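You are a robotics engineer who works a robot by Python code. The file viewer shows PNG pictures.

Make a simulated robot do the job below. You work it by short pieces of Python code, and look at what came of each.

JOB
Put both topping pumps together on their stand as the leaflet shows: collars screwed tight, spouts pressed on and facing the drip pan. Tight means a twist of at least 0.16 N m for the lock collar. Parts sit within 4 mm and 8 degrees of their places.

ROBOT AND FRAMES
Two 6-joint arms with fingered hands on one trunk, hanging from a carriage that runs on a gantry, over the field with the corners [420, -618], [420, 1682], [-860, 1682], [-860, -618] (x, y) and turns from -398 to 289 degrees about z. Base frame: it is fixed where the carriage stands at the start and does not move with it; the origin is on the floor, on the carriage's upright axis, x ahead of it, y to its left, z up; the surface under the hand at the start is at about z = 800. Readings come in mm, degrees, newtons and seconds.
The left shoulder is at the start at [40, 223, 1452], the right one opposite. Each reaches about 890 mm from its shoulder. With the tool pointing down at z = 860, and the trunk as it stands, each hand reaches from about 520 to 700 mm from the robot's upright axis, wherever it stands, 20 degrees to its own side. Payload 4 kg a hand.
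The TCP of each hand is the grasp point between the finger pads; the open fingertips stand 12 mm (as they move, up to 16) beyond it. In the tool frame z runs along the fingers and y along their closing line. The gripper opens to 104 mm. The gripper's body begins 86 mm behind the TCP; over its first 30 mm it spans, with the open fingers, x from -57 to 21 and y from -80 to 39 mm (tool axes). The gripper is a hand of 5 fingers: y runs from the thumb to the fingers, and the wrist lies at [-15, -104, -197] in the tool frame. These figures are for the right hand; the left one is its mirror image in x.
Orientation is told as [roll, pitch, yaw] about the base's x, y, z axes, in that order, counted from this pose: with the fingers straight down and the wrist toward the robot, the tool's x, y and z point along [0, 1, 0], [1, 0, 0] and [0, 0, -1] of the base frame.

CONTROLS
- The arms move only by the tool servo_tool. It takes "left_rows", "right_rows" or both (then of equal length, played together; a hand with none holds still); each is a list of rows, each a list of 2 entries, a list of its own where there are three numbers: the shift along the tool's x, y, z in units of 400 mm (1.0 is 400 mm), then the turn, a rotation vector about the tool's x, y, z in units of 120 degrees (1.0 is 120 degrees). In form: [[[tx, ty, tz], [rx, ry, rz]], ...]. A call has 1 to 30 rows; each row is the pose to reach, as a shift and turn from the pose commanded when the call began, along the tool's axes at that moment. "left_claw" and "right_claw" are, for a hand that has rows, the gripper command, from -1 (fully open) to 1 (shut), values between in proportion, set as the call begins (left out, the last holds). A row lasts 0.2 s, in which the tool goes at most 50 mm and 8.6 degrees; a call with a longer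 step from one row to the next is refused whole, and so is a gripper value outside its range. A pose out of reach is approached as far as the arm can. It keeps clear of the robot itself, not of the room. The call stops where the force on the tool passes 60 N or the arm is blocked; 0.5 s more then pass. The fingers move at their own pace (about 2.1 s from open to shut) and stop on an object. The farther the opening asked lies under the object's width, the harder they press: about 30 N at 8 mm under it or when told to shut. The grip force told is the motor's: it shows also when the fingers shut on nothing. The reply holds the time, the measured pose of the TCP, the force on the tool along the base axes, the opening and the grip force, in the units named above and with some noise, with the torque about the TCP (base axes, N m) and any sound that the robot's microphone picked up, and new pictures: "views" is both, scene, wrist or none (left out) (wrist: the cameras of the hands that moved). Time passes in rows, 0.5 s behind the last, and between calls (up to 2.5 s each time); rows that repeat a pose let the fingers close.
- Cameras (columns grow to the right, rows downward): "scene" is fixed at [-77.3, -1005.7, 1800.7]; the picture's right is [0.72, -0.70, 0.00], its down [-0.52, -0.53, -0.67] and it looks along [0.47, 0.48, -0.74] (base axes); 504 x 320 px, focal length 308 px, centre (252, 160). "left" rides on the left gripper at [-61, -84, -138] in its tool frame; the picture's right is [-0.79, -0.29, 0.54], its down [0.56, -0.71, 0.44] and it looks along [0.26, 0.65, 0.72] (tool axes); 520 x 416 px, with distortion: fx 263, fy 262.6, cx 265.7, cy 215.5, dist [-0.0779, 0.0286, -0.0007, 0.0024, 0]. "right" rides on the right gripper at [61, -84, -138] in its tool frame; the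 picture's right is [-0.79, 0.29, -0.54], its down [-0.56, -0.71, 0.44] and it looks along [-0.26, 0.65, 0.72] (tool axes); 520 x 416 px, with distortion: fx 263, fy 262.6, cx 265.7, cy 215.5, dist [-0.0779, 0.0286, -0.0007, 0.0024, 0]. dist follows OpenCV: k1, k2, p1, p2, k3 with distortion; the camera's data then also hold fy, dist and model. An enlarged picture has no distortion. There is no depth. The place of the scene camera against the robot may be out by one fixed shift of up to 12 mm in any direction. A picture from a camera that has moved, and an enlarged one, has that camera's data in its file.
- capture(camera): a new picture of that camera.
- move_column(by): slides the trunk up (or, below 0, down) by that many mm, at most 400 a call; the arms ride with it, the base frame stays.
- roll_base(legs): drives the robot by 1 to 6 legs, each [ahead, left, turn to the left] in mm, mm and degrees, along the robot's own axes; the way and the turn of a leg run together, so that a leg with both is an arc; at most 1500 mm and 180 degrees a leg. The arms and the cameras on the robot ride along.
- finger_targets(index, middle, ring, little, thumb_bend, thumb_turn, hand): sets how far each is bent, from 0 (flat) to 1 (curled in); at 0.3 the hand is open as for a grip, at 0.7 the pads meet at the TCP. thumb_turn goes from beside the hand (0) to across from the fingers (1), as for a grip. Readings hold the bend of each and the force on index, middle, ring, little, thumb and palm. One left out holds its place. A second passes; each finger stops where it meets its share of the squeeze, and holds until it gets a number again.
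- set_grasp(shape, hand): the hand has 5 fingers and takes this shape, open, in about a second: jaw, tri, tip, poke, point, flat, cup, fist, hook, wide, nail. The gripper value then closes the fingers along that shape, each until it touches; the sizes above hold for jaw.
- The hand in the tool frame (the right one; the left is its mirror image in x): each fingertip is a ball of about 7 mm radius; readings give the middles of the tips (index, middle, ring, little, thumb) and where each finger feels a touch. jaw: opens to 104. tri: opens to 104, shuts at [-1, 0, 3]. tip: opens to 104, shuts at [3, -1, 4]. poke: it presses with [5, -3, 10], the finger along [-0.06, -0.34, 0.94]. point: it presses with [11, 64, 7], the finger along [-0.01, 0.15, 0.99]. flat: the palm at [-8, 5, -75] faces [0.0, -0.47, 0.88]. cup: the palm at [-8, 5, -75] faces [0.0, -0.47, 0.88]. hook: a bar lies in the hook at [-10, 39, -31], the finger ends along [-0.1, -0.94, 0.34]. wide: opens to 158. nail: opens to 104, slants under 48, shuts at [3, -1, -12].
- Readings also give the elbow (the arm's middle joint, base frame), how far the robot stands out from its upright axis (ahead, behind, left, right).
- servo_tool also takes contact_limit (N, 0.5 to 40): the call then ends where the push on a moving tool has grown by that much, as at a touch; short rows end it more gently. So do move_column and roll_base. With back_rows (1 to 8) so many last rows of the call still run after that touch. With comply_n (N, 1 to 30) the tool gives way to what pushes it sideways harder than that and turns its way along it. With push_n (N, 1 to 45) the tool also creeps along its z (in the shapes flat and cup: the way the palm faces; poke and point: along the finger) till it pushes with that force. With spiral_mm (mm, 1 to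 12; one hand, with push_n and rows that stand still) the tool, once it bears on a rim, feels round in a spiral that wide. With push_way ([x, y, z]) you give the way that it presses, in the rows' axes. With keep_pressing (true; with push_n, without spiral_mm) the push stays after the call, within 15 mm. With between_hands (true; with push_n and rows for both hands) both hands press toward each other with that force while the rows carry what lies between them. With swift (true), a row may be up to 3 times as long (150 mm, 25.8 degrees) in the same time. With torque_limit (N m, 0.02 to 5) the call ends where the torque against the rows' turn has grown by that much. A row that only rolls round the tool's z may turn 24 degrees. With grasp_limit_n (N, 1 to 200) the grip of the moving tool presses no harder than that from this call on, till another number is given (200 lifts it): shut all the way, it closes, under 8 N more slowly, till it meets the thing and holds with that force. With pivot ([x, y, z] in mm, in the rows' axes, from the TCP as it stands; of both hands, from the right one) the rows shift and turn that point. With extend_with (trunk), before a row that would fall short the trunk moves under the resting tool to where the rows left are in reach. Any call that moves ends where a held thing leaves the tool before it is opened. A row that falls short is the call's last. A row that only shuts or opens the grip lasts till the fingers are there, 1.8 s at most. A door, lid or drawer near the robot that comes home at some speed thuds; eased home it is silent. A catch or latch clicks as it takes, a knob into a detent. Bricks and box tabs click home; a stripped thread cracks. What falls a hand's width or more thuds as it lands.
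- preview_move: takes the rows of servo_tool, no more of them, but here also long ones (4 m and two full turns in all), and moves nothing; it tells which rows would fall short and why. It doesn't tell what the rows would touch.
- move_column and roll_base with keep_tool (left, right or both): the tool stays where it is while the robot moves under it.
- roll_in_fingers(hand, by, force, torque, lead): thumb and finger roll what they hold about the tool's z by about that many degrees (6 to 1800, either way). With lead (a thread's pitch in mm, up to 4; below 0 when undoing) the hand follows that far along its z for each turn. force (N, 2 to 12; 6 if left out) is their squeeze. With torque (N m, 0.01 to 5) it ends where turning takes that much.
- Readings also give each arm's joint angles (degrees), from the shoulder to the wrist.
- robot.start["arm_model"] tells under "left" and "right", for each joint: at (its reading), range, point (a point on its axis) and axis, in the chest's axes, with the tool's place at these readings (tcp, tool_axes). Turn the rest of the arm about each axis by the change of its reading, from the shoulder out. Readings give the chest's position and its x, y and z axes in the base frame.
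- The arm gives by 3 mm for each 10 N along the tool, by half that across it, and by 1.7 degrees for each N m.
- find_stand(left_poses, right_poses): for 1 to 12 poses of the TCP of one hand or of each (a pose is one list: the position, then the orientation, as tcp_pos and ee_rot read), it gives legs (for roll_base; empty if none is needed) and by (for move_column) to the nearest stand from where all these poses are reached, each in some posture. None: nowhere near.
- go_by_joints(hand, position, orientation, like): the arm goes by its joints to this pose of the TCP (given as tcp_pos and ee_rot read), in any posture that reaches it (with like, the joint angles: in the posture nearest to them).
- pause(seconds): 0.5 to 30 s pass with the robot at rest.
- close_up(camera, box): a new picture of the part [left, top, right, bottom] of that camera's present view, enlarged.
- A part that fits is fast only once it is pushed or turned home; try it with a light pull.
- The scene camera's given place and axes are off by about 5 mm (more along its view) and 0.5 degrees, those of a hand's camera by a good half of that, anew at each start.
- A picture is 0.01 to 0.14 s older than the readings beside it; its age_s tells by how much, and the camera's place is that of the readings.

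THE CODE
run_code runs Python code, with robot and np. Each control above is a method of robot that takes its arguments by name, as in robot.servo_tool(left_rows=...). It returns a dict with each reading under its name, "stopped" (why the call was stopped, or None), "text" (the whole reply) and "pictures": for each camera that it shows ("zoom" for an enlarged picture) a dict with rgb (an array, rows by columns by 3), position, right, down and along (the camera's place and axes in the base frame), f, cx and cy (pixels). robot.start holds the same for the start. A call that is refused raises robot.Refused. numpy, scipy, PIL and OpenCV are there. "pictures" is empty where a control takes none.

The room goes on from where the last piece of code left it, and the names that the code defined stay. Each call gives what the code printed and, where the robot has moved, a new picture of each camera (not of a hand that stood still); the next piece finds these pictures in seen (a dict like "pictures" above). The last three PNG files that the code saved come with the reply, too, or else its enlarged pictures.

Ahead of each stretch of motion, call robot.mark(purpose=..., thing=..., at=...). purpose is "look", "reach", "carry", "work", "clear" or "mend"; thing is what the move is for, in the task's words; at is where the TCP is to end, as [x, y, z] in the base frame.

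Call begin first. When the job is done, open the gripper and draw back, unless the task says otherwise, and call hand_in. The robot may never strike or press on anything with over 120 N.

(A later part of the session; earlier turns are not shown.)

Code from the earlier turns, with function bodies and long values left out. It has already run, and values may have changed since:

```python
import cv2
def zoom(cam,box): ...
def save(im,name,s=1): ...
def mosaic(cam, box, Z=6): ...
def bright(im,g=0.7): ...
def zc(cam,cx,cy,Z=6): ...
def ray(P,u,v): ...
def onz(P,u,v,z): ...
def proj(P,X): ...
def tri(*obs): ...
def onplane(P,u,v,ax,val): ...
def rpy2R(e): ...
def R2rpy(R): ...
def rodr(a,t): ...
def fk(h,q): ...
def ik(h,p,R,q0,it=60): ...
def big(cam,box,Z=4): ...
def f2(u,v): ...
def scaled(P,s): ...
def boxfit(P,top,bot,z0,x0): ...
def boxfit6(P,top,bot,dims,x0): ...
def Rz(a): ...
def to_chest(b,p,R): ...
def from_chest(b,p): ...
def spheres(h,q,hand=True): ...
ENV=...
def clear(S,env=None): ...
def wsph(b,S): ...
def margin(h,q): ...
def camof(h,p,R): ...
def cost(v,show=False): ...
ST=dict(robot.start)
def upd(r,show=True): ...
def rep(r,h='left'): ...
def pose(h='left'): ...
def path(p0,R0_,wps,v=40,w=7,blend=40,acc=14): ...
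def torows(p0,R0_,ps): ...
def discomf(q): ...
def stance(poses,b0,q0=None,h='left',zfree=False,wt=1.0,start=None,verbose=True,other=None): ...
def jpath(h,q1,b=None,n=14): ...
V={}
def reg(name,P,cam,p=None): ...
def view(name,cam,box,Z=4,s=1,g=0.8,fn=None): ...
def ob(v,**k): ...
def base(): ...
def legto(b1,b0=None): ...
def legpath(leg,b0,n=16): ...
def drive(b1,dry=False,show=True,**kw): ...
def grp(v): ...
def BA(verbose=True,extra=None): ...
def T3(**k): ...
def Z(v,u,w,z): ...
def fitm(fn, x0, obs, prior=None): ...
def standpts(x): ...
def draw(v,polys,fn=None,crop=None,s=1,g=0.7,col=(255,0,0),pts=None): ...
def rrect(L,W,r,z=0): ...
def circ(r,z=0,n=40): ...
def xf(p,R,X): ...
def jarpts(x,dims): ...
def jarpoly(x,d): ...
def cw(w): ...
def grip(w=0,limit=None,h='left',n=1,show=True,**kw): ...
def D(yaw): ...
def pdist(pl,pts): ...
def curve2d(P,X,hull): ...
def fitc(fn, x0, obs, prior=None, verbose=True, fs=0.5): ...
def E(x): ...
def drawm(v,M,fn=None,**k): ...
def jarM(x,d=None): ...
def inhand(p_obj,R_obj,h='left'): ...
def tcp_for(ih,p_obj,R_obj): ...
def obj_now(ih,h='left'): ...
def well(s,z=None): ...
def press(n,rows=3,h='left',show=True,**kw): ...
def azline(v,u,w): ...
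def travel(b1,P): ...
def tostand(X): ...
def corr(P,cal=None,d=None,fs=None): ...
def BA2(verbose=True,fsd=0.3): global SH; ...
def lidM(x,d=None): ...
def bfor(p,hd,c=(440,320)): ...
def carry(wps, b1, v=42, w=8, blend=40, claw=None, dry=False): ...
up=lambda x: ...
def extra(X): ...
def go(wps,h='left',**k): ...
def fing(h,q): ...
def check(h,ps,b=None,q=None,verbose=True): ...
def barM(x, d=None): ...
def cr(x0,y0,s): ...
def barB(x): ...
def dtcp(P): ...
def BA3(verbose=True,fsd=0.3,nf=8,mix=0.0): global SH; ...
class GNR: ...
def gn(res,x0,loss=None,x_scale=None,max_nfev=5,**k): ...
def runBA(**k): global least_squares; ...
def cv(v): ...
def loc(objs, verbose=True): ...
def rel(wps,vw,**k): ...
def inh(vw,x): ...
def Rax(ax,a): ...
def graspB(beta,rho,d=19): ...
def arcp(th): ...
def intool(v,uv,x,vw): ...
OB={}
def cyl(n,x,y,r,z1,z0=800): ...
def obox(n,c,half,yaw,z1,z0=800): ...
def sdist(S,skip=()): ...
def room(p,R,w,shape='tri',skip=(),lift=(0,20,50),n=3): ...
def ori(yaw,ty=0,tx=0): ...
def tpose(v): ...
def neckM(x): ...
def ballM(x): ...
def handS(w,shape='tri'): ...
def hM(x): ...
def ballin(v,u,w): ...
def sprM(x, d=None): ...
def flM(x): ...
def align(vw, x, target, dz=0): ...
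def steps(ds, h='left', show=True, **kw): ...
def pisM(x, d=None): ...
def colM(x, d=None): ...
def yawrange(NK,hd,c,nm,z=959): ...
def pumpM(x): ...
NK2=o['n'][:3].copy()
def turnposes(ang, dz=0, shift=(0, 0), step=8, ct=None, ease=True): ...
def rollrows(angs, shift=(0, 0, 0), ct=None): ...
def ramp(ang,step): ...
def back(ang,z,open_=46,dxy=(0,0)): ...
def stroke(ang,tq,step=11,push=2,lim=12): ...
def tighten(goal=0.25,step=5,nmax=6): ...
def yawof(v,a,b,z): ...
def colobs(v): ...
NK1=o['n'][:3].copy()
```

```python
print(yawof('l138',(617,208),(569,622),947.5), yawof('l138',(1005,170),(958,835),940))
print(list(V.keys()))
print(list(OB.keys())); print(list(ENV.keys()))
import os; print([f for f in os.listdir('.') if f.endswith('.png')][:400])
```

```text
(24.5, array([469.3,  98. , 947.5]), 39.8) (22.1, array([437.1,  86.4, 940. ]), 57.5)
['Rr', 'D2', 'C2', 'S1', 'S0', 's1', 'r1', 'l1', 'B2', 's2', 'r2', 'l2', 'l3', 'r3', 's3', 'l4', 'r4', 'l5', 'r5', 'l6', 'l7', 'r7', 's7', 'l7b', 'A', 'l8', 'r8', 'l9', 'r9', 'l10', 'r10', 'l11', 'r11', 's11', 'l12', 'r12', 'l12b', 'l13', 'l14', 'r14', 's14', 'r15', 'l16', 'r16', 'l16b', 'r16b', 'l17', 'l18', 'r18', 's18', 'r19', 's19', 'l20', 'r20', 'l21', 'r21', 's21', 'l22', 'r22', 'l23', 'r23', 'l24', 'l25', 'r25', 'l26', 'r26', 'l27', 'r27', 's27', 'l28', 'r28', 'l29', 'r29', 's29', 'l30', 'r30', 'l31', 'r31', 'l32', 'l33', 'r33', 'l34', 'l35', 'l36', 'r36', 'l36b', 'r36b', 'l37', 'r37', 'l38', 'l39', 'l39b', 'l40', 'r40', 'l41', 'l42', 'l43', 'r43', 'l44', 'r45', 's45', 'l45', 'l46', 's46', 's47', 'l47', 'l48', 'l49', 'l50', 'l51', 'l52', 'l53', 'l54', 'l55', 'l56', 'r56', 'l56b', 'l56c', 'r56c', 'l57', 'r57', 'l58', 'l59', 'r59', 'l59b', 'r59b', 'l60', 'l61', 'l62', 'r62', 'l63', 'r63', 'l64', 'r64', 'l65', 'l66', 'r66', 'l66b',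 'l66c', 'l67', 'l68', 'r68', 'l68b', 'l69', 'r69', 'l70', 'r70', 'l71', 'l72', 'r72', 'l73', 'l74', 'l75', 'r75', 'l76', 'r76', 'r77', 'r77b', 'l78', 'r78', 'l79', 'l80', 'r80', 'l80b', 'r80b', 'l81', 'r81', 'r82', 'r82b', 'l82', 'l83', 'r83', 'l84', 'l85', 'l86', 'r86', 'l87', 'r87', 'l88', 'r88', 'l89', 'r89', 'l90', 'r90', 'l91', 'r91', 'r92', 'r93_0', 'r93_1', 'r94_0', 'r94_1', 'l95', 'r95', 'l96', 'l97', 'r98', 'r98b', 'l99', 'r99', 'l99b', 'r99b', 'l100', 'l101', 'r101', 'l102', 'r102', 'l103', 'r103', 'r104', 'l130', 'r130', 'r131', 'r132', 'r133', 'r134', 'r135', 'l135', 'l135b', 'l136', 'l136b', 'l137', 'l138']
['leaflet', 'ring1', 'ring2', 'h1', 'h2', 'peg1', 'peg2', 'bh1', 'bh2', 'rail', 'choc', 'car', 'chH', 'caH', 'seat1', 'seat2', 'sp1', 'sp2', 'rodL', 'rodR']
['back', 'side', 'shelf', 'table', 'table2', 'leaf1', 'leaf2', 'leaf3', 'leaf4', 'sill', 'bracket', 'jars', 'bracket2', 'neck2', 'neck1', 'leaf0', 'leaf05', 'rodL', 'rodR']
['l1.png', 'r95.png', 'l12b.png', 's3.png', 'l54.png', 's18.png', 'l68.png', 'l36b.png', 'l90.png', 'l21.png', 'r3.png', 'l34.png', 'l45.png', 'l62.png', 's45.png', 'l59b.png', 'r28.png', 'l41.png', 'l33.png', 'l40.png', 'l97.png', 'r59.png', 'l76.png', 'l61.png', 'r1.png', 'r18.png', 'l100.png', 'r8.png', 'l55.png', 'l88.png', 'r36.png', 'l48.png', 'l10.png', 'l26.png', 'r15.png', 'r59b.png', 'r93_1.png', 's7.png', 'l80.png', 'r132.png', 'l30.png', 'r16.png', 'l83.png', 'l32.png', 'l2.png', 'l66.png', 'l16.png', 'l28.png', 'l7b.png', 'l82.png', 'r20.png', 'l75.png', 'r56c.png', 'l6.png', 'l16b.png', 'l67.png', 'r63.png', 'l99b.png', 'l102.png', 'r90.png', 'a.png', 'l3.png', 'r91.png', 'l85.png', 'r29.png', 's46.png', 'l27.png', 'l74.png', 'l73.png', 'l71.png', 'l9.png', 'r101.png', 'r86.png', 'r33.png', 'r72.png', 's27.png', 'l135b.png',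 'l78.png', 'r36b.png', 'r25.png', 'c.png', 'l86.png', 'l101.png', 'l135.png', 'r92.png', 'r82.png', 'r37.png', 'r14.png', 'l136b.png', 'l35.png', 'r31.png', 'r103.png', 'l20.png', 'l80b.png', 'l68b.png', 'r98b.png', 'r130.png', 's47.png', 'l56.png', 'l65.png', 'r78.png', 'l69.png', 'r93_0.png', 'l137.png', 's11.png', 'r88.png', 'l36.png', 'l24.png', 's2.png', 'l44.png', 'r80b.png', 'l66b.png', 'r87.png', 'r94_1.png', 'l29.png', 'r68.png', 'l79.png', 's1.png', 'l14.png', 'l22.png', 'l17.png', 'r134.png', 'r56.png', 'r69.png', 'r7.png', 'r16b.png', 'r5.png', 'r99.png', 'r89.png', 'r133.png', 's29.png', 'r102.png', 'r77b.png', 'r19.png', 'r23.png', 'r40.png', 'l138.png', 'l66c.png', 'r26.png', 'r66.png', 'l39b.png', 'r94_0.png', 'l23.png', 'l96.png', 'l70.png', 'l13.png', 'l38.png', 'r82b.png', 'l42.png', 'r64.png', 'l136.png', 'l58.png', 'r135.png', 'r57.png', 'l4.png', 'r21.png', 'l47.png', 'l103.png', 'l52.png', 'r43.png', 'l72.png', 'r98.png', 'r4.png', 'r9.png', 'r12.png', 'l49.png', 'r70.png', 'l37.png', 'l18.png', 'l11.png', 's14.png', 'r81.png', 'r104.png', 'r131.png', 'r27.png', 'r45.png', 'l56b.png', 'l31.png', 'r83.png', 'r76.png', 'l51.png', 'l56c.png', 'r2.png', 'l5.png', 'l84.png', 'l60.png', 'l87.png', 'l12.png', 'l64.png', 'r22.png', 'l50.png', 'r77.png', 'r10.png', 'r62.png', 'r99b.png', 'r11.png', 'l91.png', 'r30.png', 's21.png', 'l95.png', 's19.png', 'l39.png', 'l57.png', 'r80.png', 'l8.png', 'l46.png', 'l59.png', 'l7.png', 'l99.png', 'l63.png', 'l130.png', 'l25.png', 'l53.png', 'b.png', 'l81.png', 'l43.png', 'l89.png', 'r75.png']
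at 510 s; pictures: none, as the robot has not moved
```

```python
def best(X,n=8,margin=15):
    out=[]
    for v in V:
        try:
            P=cv(v)
        except Exception as e:
            continue
        d=np.array(X,float)-P['position']
        if d@P['along']<=10: continue
        uv=proj(P,np.array(X,float)); H,W=P['rgb'].shape[:2]
        if margin<uv[0]<W-margin and margin<uv[1]<H-margin:
            out.append((round(float(np.linalg.norm(d)/P['f']),3),v,np.round(uv).astype(int).tolist(),np.round(P['position']).astype(int).tolist()))
    return sorted(out)[:n]
for nm,X in [('leaf',(620,-260,850)),('leafc',(670,-400,930)),('ring1',(306,-56,810)),('ring2',(270.5,-598,822)),('sp1',(329.8,-616.5,830)),('sp1tip',(430,-590,825)),('sp2',(415,-672,830)),('sp2tip',(305,-690,825)),('choc',(338,-335,850)),('pan',(235,-255,815))]:
    print(nm); 
    for o in best(X): print('   ',o)
```

```text
leaf
    (0.265, 'r80b', [530, 80], [-78, 56, 1168])
    (0.31, 'r83', [642, 109], [-90, -182, 1168])
    (0.436, 'l2', [880, 660], [437, -260, 1200])
    (0.456, 'l11', [427, 105], [455, 102, 1107])
    (0.465, 'Rr', [522, 36], [354, -399, 1232])
    (0.5, 's1', [1378, 617], [-73, -997, 1798])
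    (0.5, 's2', [973, 572], [-73, -997, 1798])
    (0.523, 'l7b', [144, 552], [377, 150, 1116])
leafc
    (0.419, 'Rr', [952, 62], [354, -399, 1232])
    (0.465, 's2', [1259, 543], [-73, -997, 1798])
    (0.591, 'r2', [1226, 368], [-59, -500, 1167])
    (0.612, 'r30', [502, 77], [-231, -393, 1168])
    (0.612, 'r31', [239, 312], [-231, -393, 1168])
    (0.613, 'r33', [236, 191], [-231, -393, 1168])
    (0.667, 'r20', [189, 68], [-304, -381, 1167])
    (0.676, 'l3', [28, 576], [348, -850, 1200])
ring1
    (0.138, 'l61', [499, 1064], [205, -58, 1000])
    (0.159, 'l59', [625, 1052], [205, -60, 1037])
    (0.246, 'r56c', [289, 519], [-108, 132, 1168])
    (0.273, 'l39b', [723, 760], [486, 114, 1142])
    (0.279, 'l56c', [481, 828], [412, 166, 1141])
    (0.338, 'r59', [218, 624], [-314, -92, 1167])
    (0.342, 'r36b', [836, 407], [-65, 10, 1168])
    (0.36, 'l7b', [1064, 652], [377, 150, 1116])
ring2
    (0.219, 'l13', [353, 40], [140, -475, 964])
    (0.228, 'l66b', [899, 239], [334, -335, 1048])
    (0.258, 'l12', [365, 268], [139, -480, 1025])
    (0.264, 'r99b', [520, 605], [-408, -554, 1167])
    (0.3, 'D2', [561, 1202], [-73, -997, 1798])
    (0.302, 'r99', [33, 526], [-408, -554, 1167])
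    (0.431, 'r12', [834, 307], [-284, -638, 1168])
    (0.458, 'l31', [781, 202], [292, -305, 1021])
sp1
    (0.23, 'l66b', [544, 326], [334, -335, 1048])
    (0.282, 'r99b', [512, 445], [-408, -554, 1167])
    (0.292, 'l12', [182, 223], [139, -480, 1025])
    (0.302, 'D2', [751, 1102], [-73, -997, 1798])
    (0.322, 'r99', [26, 387], [-408, -554, 1167])
    (0.461, 'r12', [857, 209], [-284, -638, 1168])
    (0.474, 'l31', [647, 264], [292, -305, 1021])
    (0.564, 'r3', [496, 702], [-203, -814, 1168])
sp1tip
    (0.198, 'l43', [847, 49], [508, -451, 1028])
    (0.201, 'l40', [852, 46], [511, -449, 1031])
    (0.212, 'r45', [870, 601], [-98, -489, 1168])
    (0.228, 'l66b', [144, 660], [334, -335, 1048])
    (0.253, 's29', [1086, 771], [-73, -997, 1798])
    (0.314, 'r99b', [295, 387], [-408, -554, 1167])
    (0.316, 'D2', [918, 855], [-73, -997, 1798])
    (0.316, 's45', [294, 575], [-73, -997, 1798])
sp2
    (0.239, 'l99b', [181, 291], [126, -629, 1007])
    (0.265, 'l66b', [148, 386], [334, -335, 1048])
    (0.311, 'r99b', [637, 235], [-408, -554, 1167])
    (0.356, 'r99', [135, 203], [-408, -554, 1167])
    (0.372, 'l12', [31, 121], [139, -480, 1025])
    (0.457, 'l3', [735, 808], [348, -850, 1200])
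    (0.459, 'l5', [633, 788], [348, -842, 1203])
    (0.461, 'r4', [106, 663], [-203, -815, 1168])
sp2tip
    (0.272, 'l66b', [574, 93], [334, -335, 1048])
    (0.278, 'r99b', [866, 340], [-408, -554, 1167])
    (0.318, 'r99', [335, 295], [-408, -554, 1167])
    (0.524, 'r16', [183, 391], [-401, -725, 1169])
    (0.533, 'r3', [669, 677], [-203, -814, 1168])
    (0.558, 'l31', [652, 165], [292, -305, 1021])
    (0.589, 'S1', [772, 865], [-73, -997, 1798])
    (1.178, 'S0', [806, 753], [-73, -997, 1798])
choc
    (0.16, 'l66c', [414, 885], [334, -335, 1048])
    (0.172, 'l30', [588, 650], [292, -305, 1021])
    (0.226, 'r66', [309, 785], [-178, -374, 1167])
    (0.232, 'l31', [933, 919], [292, -305, 1021])
    (0.266, 's29', [143, 336], [-73, -997, 1798])
    (0.284, 'l20', [386, 833], [199, -355, 1111])
    (0.332, 'B2', [954, 1107], [-73, -997, 1798])
    (0.332, 'D2', [162, 507], [-73, -997, 1798])
pan
    (0.19, 'l59b', [453, 213], [205, -60, 1037])
    (0.217, 'r59b', [558, 364], [-314, -92, 1167])
    (0.343, 'B2', [570, 1207], [-73, -997, 1798])
    (0.365, 'l39b', [388, 235], [486, 114, 1142])
    (0.38, 'l56c', [403, 187], [412, 166, 1141])
    (0.394, 'r30', [316, 885], [-231, -393, 1168])
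    (0.398, 'r2', [764, 1142], [-59, -500, 1167])
    (0.437, 'r20', [39, 784], [-304, -381, 1167])
at 510 s; pictures: none, as the robot has not moved
```

View /l66b.png

```text
The path /l66b.png does not exist. Please provide a valid path.
```

```python
print(os.getcwd())
def crop(v,X,r=120,s=3,g=0.8):
    P=cv(v); uv=proj(P,np.array(X,float)); u0,v0=int(max(0,uv[0]-r)),int(max(0,uv[1]-r))
    im=bright(P['rgb'],g)[v0:v0+2*r,u0:u0+2*r]
    out=np.zeros((2*r,2*r,3),np.uint8); out[:im.shape[0],:im.shape[1]]=im
    print(v,'origin',u0,v0,'scale',s)
    return cv2.resize(out,None,fx=s,fy=s,interpolation=cv2.INTER_CUBIC)
save(np.hstack([crop('l61',(306,-56,810),110,2),crop('l59',(306,-56,810),110,2),crop('r56c',(306,-56,810),110,2)]),'a.png')
view('lleaf','left',[255,0,430,105],Z=6,s=1.2)
save(bright(V['l66b']['rgb'],0.7),'b.png')
```

```text
/workdir/runs/start0
l61 origin 388 954 scale 2
l59 origin 515 942 scale 2
r56c origin 178 408 scale 2
at 510 s; pictures: a.png, lleaf.png, b.png
```

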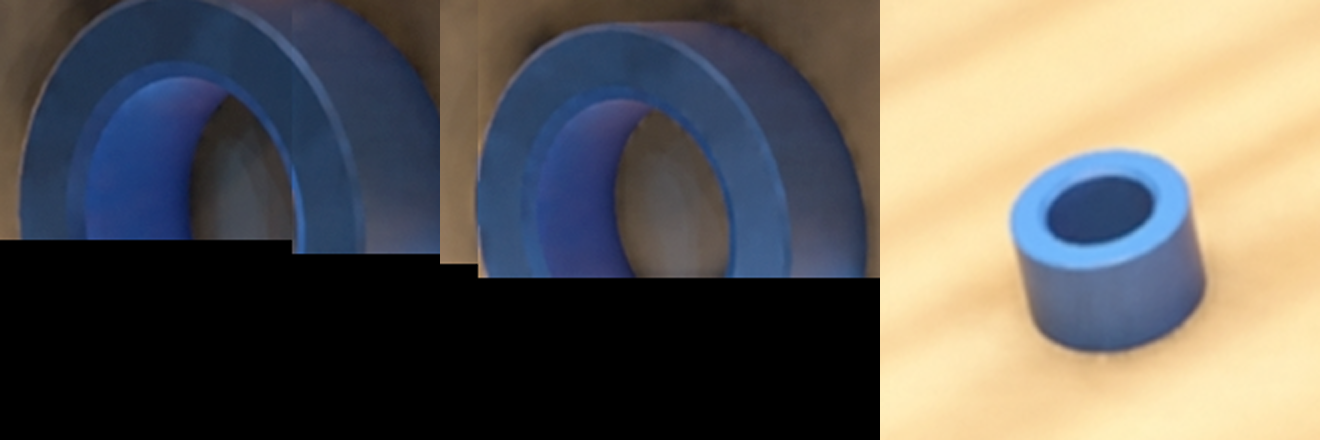

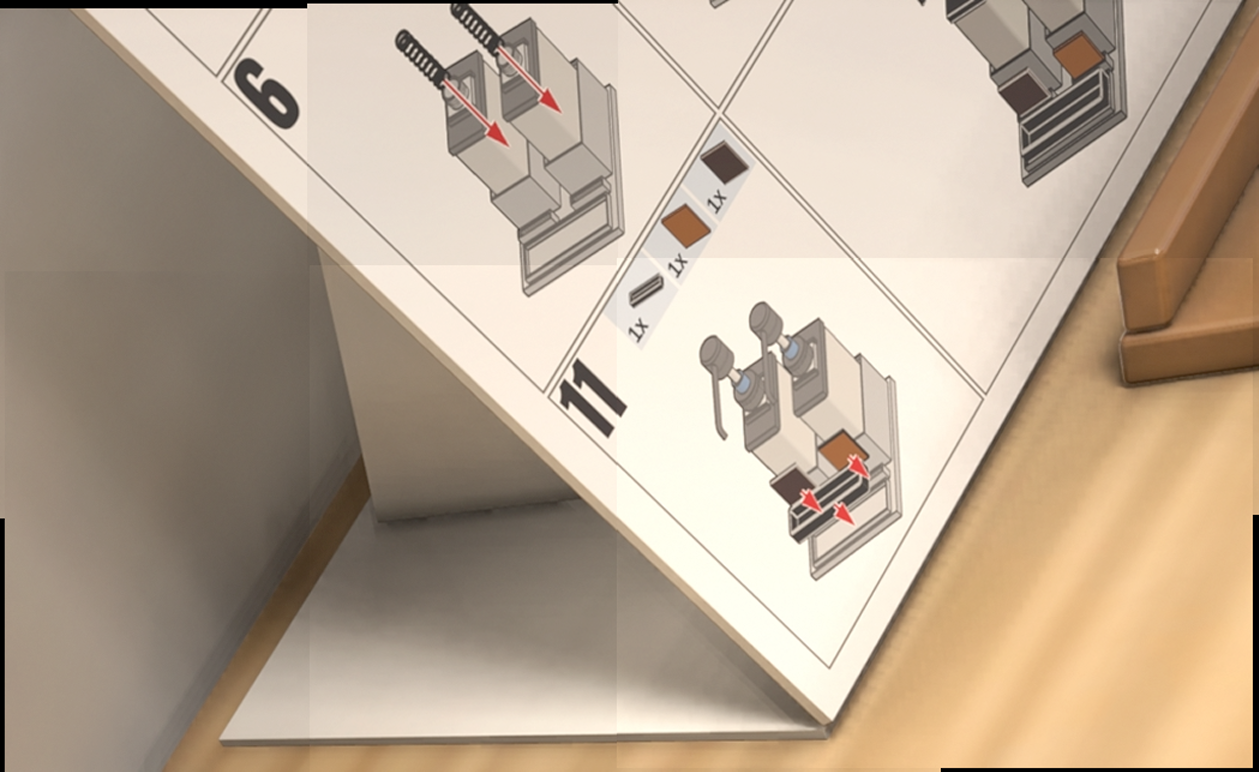

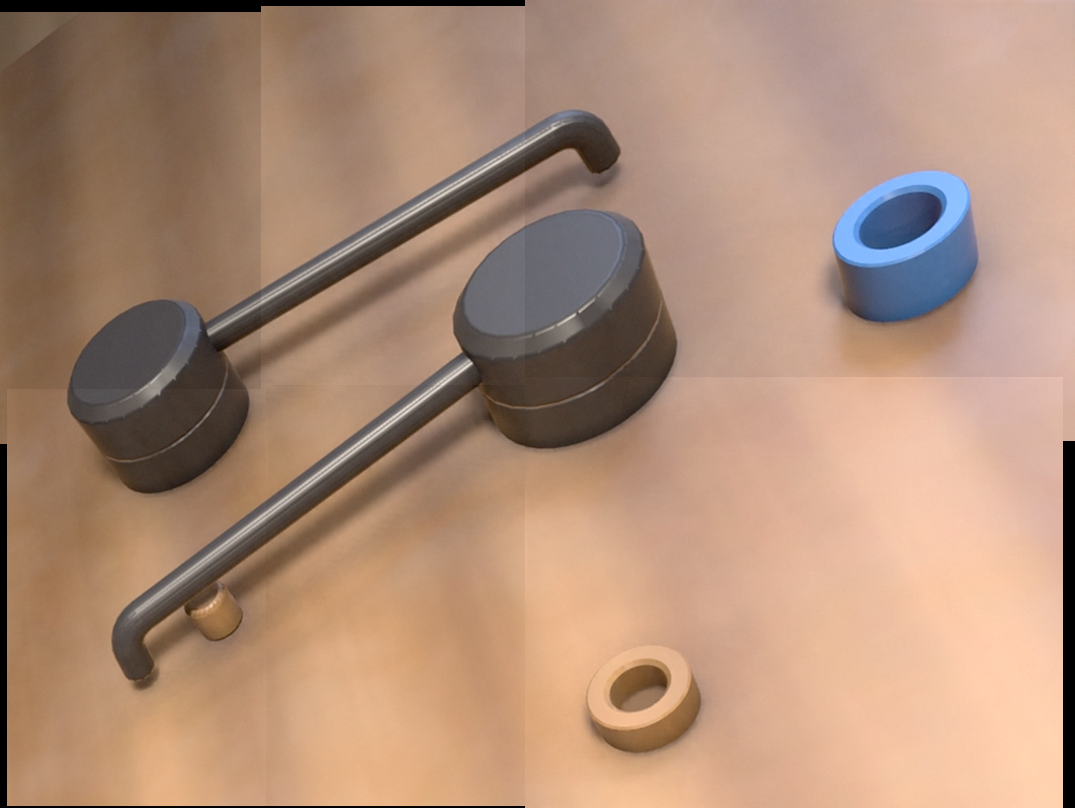

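```python
RD=[10.5,12.0,6.6]
def ringM(x,d=None):
    d=RD if d is None else d; R=E(np.r_[x[3:5],0]) if len(x)>3 else np.eye(3); f=lambda X:xf(x[:3],R,X)
    return dict(top=f(circ(d[0]-0.4,0)),H=f(np.r_[circ(d[0]-0.4,0),circ(d[0],-0.4),circ(d[0],-d[1]+0.4),circ(d[0]-0.4,-d[1])]),hole=f(circ(d[2],-0.8)),cham=f(circ(d[2]+0.8,0)),Pc=f([[0,0,0]]))
def bluehull(v,X,rad=30,n=16,thr=6):
    P=cv(v); im=P['rgb'].astype(float); uv=proj(P,np.array(X,float)); k=np.linalg.norm(np.array(X)-P['position'])/P['f']
    s=cv2.GaussianBlur(im[...,2]-im[...,0],(0,0),1.0); H,W=s.shape
    yy,xx=np.mgrid[:H,:W]; m=((s>thr)&(np.hypot(xx-uv[0],yy-uv[1])<rad/k)).astype(np.uint8)
    nl,lab,stt,_=cv2.connectedComponentsWithStats(m)
    if nl<2: return None
    i=1+stt[1:,4].argmax(); pts=np.argwhere(lab==i)[:,::-1].astype(np.float32); h=cv2.convexHull(pts)[:,0]
    h=np.r_[h,h[:1]]; L=np.r_[0,np.cumsum(np.hypot(*np.diff(h,axis=0).T))]; t=np.linspace(0,L[-1],n,endpoint=False)
    q=np.c_[np.interp(t,L,h[:,0]),np.interp(t,L,h[:,1])]
    return [p for p in q if 3<p[0]<W-8 and 3<p[1]<H-12]
o1=[(v,'H',bluehull(v,(306,-56,808),thr=-10)) for v in ['r56c','l39b','l56c','r59','r36b','l59']]
o2=[(v,'H',bluehull(v,(270.5,-598,820),thr=-10)) for v in ['l66b','r99b','l12','D2']]
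def ringF(x): return ringM(x[:3],[x[3],x[4],6.6])
a=loc({'r1':dict(fn=ringF,x=[306,-56,814,10.5,12],obs=o1),'r2':dict(fn=ringF,x=[270.5,-598,826,10.5,12],obs=o2)})
ims=[]
for v,X,k in [('r56c',(306,-56,808),'r1'),('l59',(306,-56,808),'r1'),('l66b',(270.5,-598,820),'r2'),('l12',(270.5,-598,820),'r2')]:
    uv=proj(cv(v),np.array(X,float)); im=drawm(v,ringF(a[k]),s=1.5,crop=[uv[0]-110,uv[1]-110,uv[0]+110,uv[1]+110]); o=np.zeros((330,330,3),np.uint8); im=im[:330,:330]; o[:im.shape[0],:im.shape[1]]=im; ims.append(o)
save(np.hstack(ims),'a.png')
```

```text
big res r1 l56c H [-0.3  0.4  0.2 -0.1 -0.1  0.3 -0.1  1.   1.1 -0.5 -0.2 -0.   0.1  0.2  0.1  0.1]
r1 [306.22, -56.38, 814.42, 10.78, 14.04] sd [0.5, 0.44, 0.7, 0.08, 0.29]
r2 [269.79, -598.61, 826.65, 11.16, 14.28] sd [0.3, 0.25, 0.46, 0.08, 0.26]
at 510 s; pictures: a.png
```

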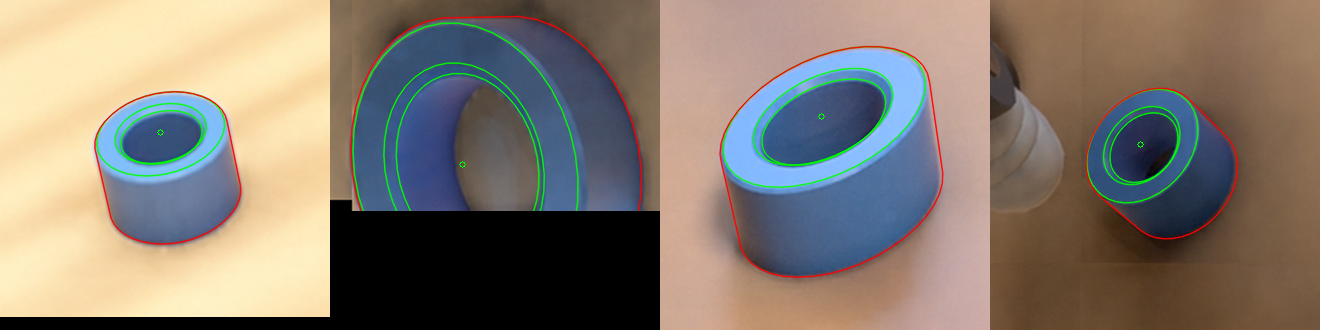

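```python
RD=[10.9,13.8,6.6]
RG1=np.array([306.2,-56.4,814.5]); RG2=np.array([269.8,-598.6,826.7])
OB['ring1']=('c',306.2,-56.4,11,800,815); OB['ring2']=('c',269.8,-598.6,11,800,827)
GC=np.array([1,-0.5,0])
def over(c,R,z): 
    q=np.array(c,float)-R@GC; q[2]=z; return q
p,R=pose()
for yaw in [-45,-55,-65,-75]:
    Rg=ori(yaw,0,0); print(yaw); check('left',[(p+[0,0,75],R),(over(RG1,Rg,1000),Rg),(over(RG1,Rg,900),Rg),(over(RG1,Rg,814),Rg)]); check('left',[(over(NK1,Rg,1060),Rg)]); check('left',[(over(NK2,Rg,1060),Rg)])
    print(room(over(RG1,Rg,814),Rg,40,skip=('ring1',)))
```

```text
-45
check left n 4 ikerr 0.2 margin 3 dq 45 j2min -20 clear (52.0, 'table', 18) q [  9.8 -12.1   0.   57.8 -40.  -37.9  44.9]
check left n 1 ikerr 0.0 margin 25 dq 16 j2min 32 clear (89.0, 'rodL', 18) q [ -5.7  32.4   0.  119.   12.7 -78.4  35.4]
check left n 1 ikerr 0.0 margin 36 dq 18 j2min 21 clear (83.0, 'bracket', 18) q [ 12.8  20.9   0.  101.3   7.1 -79.5  23.5]
[(168.0, 'rodR'), (180.4, 'rodL'), (204.5, 'chH')]
-55
check left n 4 ikerr 0.2 margin 5 dq 42 j2min -18 clear (52.0, 'table', 18) q [  9.1 -10.9   0.   61.2 -28.2 -36.2  27. ]
check left n 1 ikerr 0.0 margin 25 dq 25 j2min 38 clear (89.0, 'rodL', 18) q [ -8.   38.5   0.  119.3  21.6 -72.5  29.7]
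check left n 1 ikerr 0.0 margin 38 dq 25 j2min 25 clear (83.0, 'bracket', 18) q [ 11.9  24.6   0.  102.   16.2 -77.2  15.4]
[(166.2, 'rodR'), (177.3, 'rodL'), (202.0, 'chH')]
-65
check left n 4 ikerr 0.2 margin 8 dq 44 j2min -15 clear (52.0, 'table', 18) q [  9.   -9.5   0.   64.2 -15.  -36.8   8.3]
check left n 1 ikerr 0.1 margin 25 dq 34 j2min 44 clear (89.0, 'rodL', 18) q [ -9.8  44.4   0.  119.   30.9 -66.5  22.7]
check left n 1 ikerr 0.0 margin 40 dq 34 j2min 28 clear (84.0, 'shelf', 13) q [ 11.6  28.2   0.  101.9  25.6 -75.3   6.6]
[(159.2, 'rodL'), (166.3, 'rodR'), (200.9, 'chH')]
-75
check left n 4 ikerr 0.2 margin 11 dq 53 j2min -12 clear (52.0, 'table', 18) q [  9.5  -7.6   0.   66.4  -2.1 -39.3  -9.1]
check left n 1 ikerr 0.0 margin 26 dq 44 j2min 50 clear (88.0, 'rodL', 18) q [-10.7  49.5   0.  117.8  40.8 -61.5  13.5]
check left n 1 ikerr 0.0 margin 41 dq 44 j2min 31 clear (75.0, 'shelf', 13) q [ 12.   31.4   0.  100.8  35.  -74.2  -3. ]
[(141.0, 'rodL'), (167.0, 'rodR'), (201.1, 'chH')]
at 510 s; pictures: none, as the robot has not moved
```

```python
robot.mark(purpose='clear',thing='second lock collar',at=[488,106,1040])
grip(52,n=2)
p,R=pose(); Rg=ori(-72,0,0)
sv=ENV.pop('rodL')
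Rm=ori(-42,0,0)
go([(p+[0,0,40],R),(p+[0,0,76],Rm)],v=30,w=6,blend=20,show=False)
ENV['rodL']=sv; rep(ST)
robot.mark(purpose='reach',thing='first blue ring',at=[306,-56,814])
wps=[(np.array([385,15,1030.]),ori(-68,0,0)),(over(RG1,Rg,905),Rg),(over(RG1,Rg,852),Rg)]
go(wps,dry=True)
r=go(wps,v=42,w=8,blend=50,claw=cw(38))
view('l140','left',[225,220,375,360],Z=6,s=1.15)
uv=proj(corr(reg('tmp',robot.capture(camera='right')['pictures']['right'],'right')),RG1); print(uv)
view('r140','right',[uv[0]-45,uv[1]-50,uv[0]+45,uv[1]+20],Z=6,s=1.4)
```

```text
t 511.6 stop: None
  left [488.6, 105.8, 966.6] [-0.3, 0.3, -32.6] F [-0.8, -0.6, -0.2] T [-0.02, 0.01, 0.03] w 51.8 g 0.1 ff [0.0, 0.0, 0.1, 0.1, 0.1, 0.0]
  | left joints allow a turn about the tool's z of: [140.0, -100.0]
   err [ 0.4  0.  -1.3] ang 0.41
t 513.1 stop: None
  left [489.0, 105.8, 1041.3] [0.2, 0.3, -42.2] F [-1.1, -0.2, 0.4] T [-0.02, 0.01, 0.01] w 51.8 g 0.1 ff [0.1, 0.1, 0.0, 0.1, 0.0, 0.0]
  | left joints allow a turn about the tool's z of: [120.0, -80.0]
check left n 12 ikerr 0.2 margin 13 dq 9 j2min -10 clear (65.0, 'jars', 18) q [  7.3  -9.1   0.   75.7  -5.9 -46.3  -5.3]
every row is in reach
left fingertips at the last pose, as now bent (base frame): [[307.0, -92.0, 849.0], [325.0, -87.0, 849.0], [328.0, -43.0, 908.0], [342.0, -36.0, 915.0], [295.0, -26.0, 849.0]]
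t 515.9 stop: None
  left [305.2, -57.4, 851.9] [0.0, 0.0, -71.6] F [0.2, 0.3, -0.8] T [0.0, 0.03, -0.01] w 39.3 g 0.2 ff [0.0, 0.1, 0.0, 0.0, 0.0, 0.1]
  | left joints allow a turn about the tool's z of: [100.0, -10.0]
   err [-0.2 -0.2 -0.1] ang 0.40
[228.  254.9]
at 516 s; pictures: scene, left, l140.png, r140.png
```

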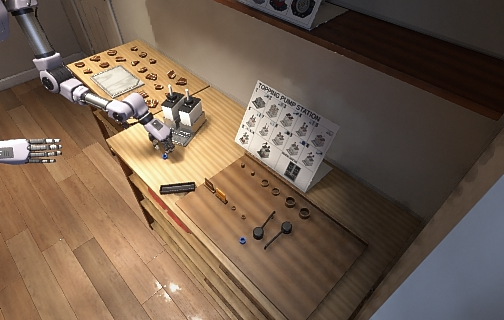

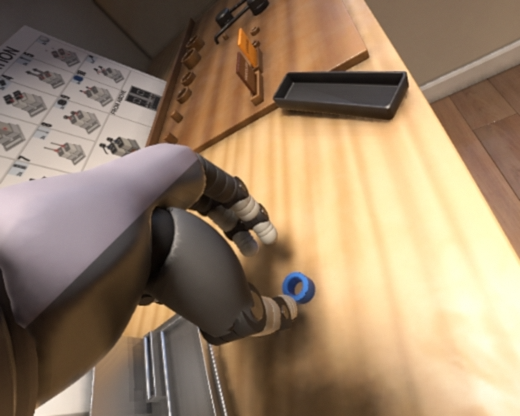

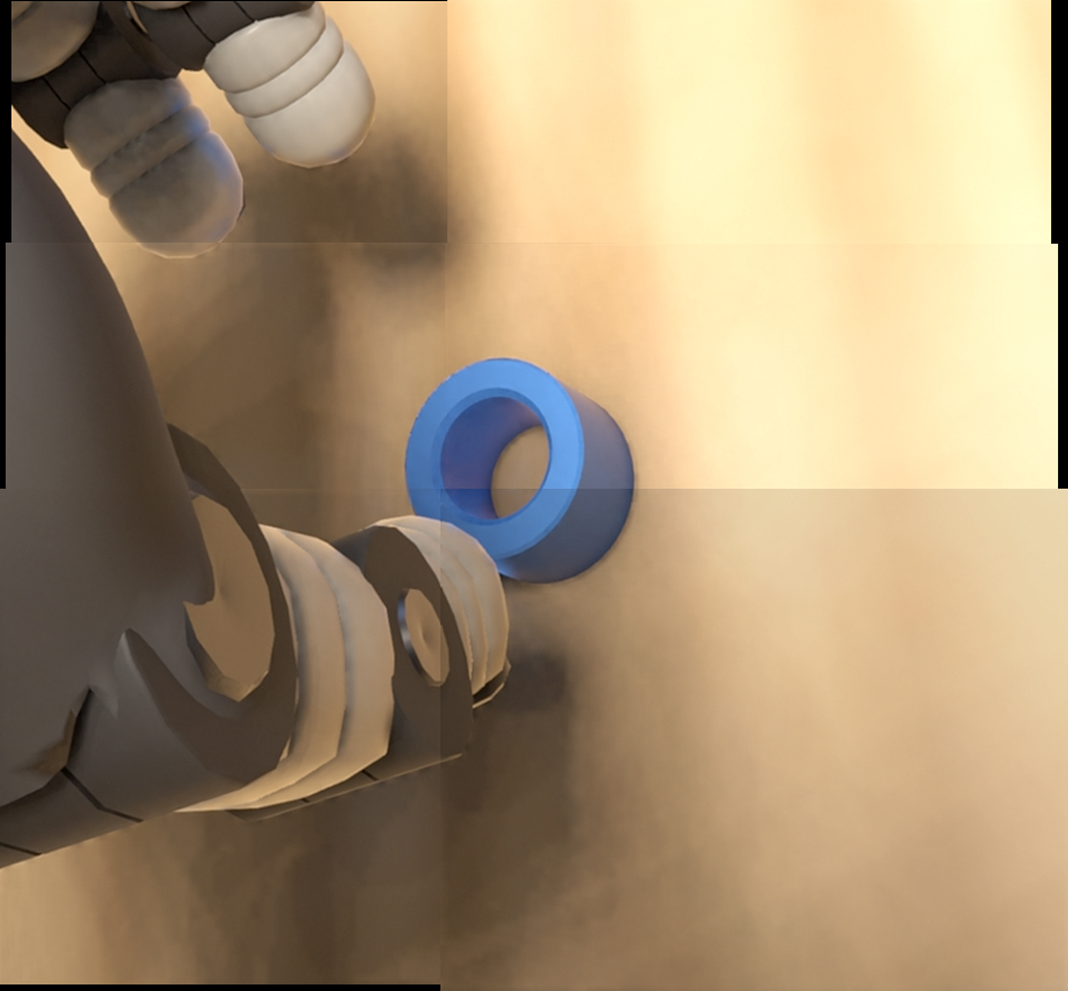

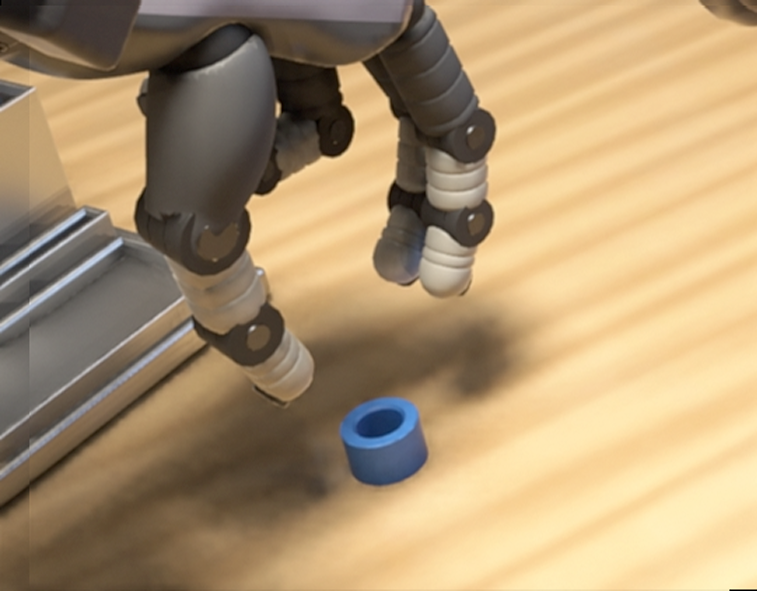

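```python
h1=[p for p in bluehull('l140',RG1-[0,0,6],thr=-10,n=24) if not (p[0]<515 and p[1]>505)]
a=loc({'r1':dict(fn=ringM,x=RG1,obs=[('l140','H',h1),('r140','H',bluehull('r140',RG1-[0,0,6],thr=-10))],sd=[3,3,1])})
print(tpose('l140')[0],pose()[0])
view('l140p','left',[262,50,425,135],Z=6,s=1.1)
view('l140L','left',[0,20,175,185],Z=6,s=1.0)
view('r140s','right',[95,180,235,300],Z=6,s=1.2)
```

```text
r1 [305.69, -55.33, 814.82] sd [0.78, 0.67, 0.73]
[305.4 -57.2 852.1] [305.2 -57.4 851.9]
at 516 s; pictures: l140p.png, l140L.png, r140s.png
```

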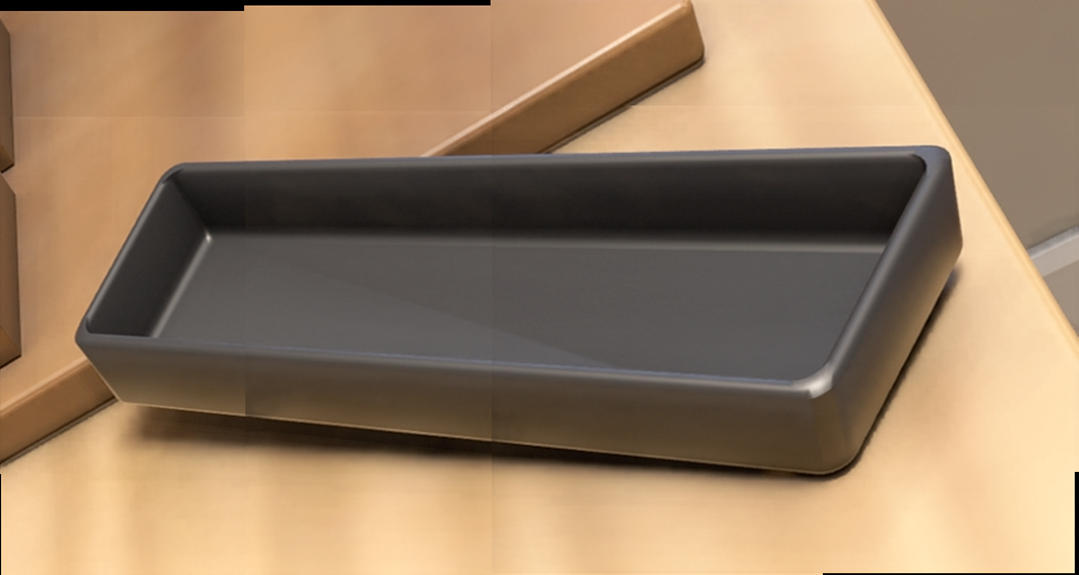

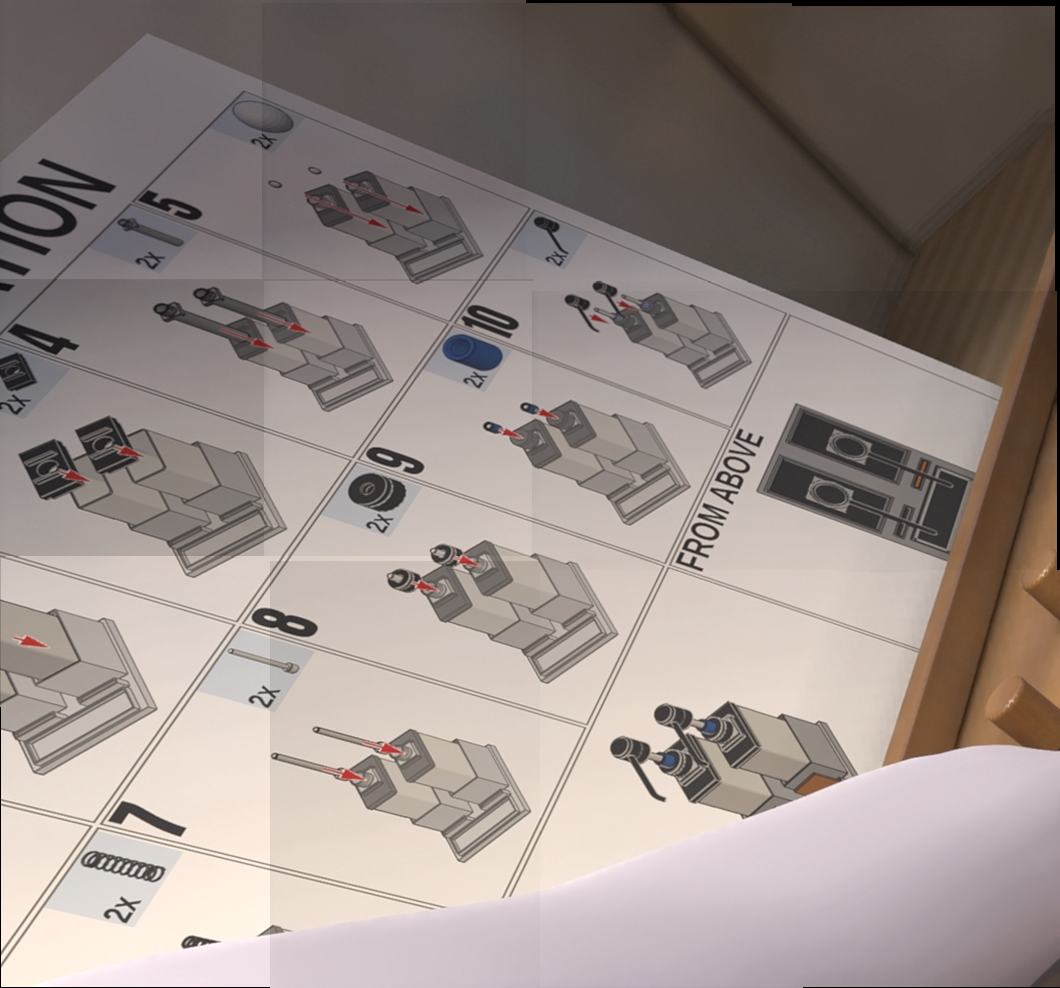

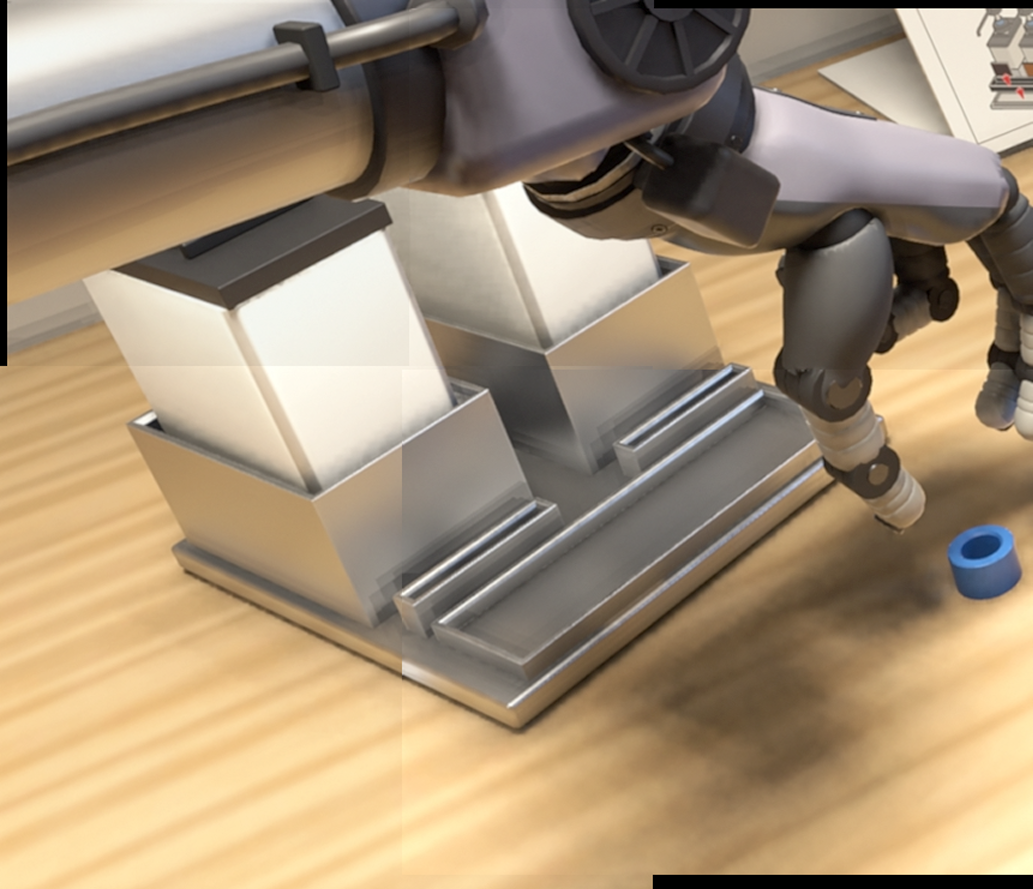

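```python
c=a['r1']; pt,Rt=tpose('l140'); Rg=ori(-71.6,0,0)
r=rel([(over(c,Rg,818),Rg)],'l140',v=18,show=False)
r=steps([[0,0,-2],[0,0,-4],[0,0,-6],[0,0,-7]],contact_limit=2.0)
r=grip(0,limit=7,n=5,push_n=2)
view('l141','left',[225,220,375,360],Z=6,s=1.15)
```

```text
err [-0.4 -0.1  0.7] ang 0.02
t 518.6 stop: stopped in row 4 (left hand): the force on the tool changed by as much as was asked; the commanded pose now lies on the row's line, as far along as the tool got
  left [304.7, -57.6, 812.3] [0.0, 0.0, -71.6] F [0.3, 0.2, 0.0] T [-0.02, -0.01, 0.0] w 39.1 g 0.1 ff [0.2, 0.0, 0.0, 0.0, 0.3, 0.1]
  | left_touch: [-, -, -, -, [-4.2, -30.6, 12.2]]
  | left joints allow a turn about the tool's z of: [80.0, -20.0]
  | stopped in row 4 (left hand): the force on the tool changed by as much as was asked; the commanded pose now lies on the row's line, as far along as the tool got
t 520.5 stop: None
  left [304.8, -57.3, 812.7] [0.0, 0.0, -71.6] F [-0.1, 0.4, 1.8] T [0.0, 0.05, -0.01] w 13.4 g 6.8 ff [2.8, 3.6, 0.0, 0.0, 6.5, 0.0]
  | left_touch: [[-4.7, 9.6, 6.0], [6.8, 7.4, 4.1], -, -, [-1.2, -12.6, 3.4]]
  | left joints allow a turn about the tool's z of: [80.0, -20.0]
at 520 s; pictures: scene, left, l141.png
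```

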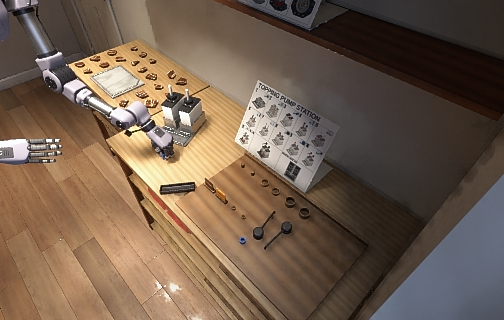

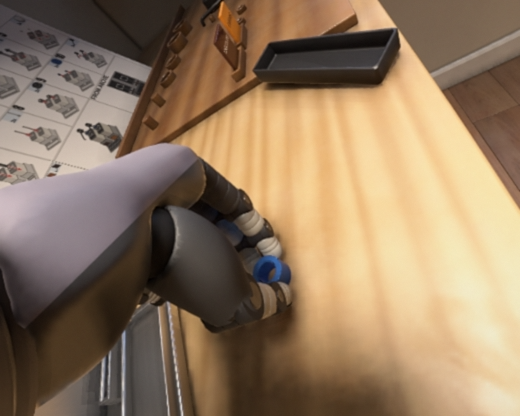

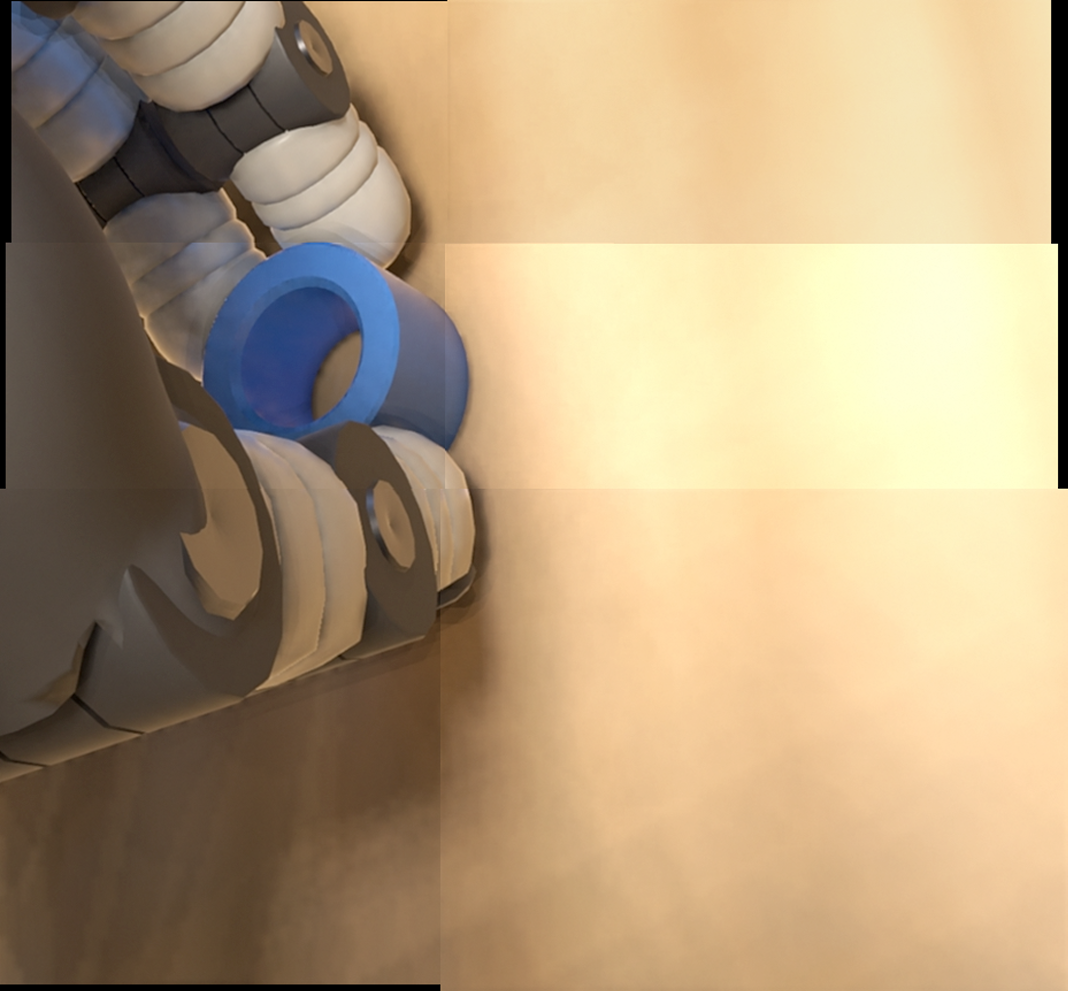

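```python
robot.mark(purpose='carry',thing='first blue ring',at=[489,106,977])
del OB['ring1']
p,R=pose(); Rp=ori(-62,0,0)
GC=np.array([0.6,-1.5,0])
wps=[(p+[0,0,25],R),(p+[8,6,110],R),(np.array([385,20,1030.]),ori(-68,0,0)),(over([470,92,0],Rp,1050),Rp),(over([489.3,106.2,0],Rp,1046),Rp)]
go(wps,dry=True)
r=go(wps,v=40,w=7,blend=40,acc=10)
view('l142','left',[225,220,375,360],Z=6,s=1.15)
view('r142','right',[65,115,150,195],Z=6,s=1.8)
```

```text
check left n 13 ikerr 0.2 margin 14 dq 9 j2min -9 clear (60.0, 'table', 18) q [ -9.   40.1   0.  117.2  26.8 -67.4  22.8]
every row is in reach
left fingertips at the last pose, as now bent (base frame): [[490.0, 90.0, 1040.0], [504.0, 99.0, 1040.0], [510.0, 123.0, 1103.0], [523.0, 132.0, 1108.0], [481.0, 120.0, 1041.0]]
t 523.7 stop: None
  left [490.3, 106.3, 1044.0] [0.0, -0.3, -62.5] F [-0.6, -0.7, 0.8] T [-0.04, 0.0, -0.03] w 14.1 g 7.3 ff [3.1, 4.9, 0.0, 0.0, 7.0, 0.1]
  | left_touch: [[-4.0, 8.3, 4.3], [7.4, 7.2, 4.5], -, -, [-0.3, -12.7, 3.4]]
  | left joints allow a turn about the tool's z of: [100.0, -100.0]
   err [ 0.8  1.7 -2. ] ang 0.58
at 524 s; pictures: scene, left, l142.png, r142.png
```

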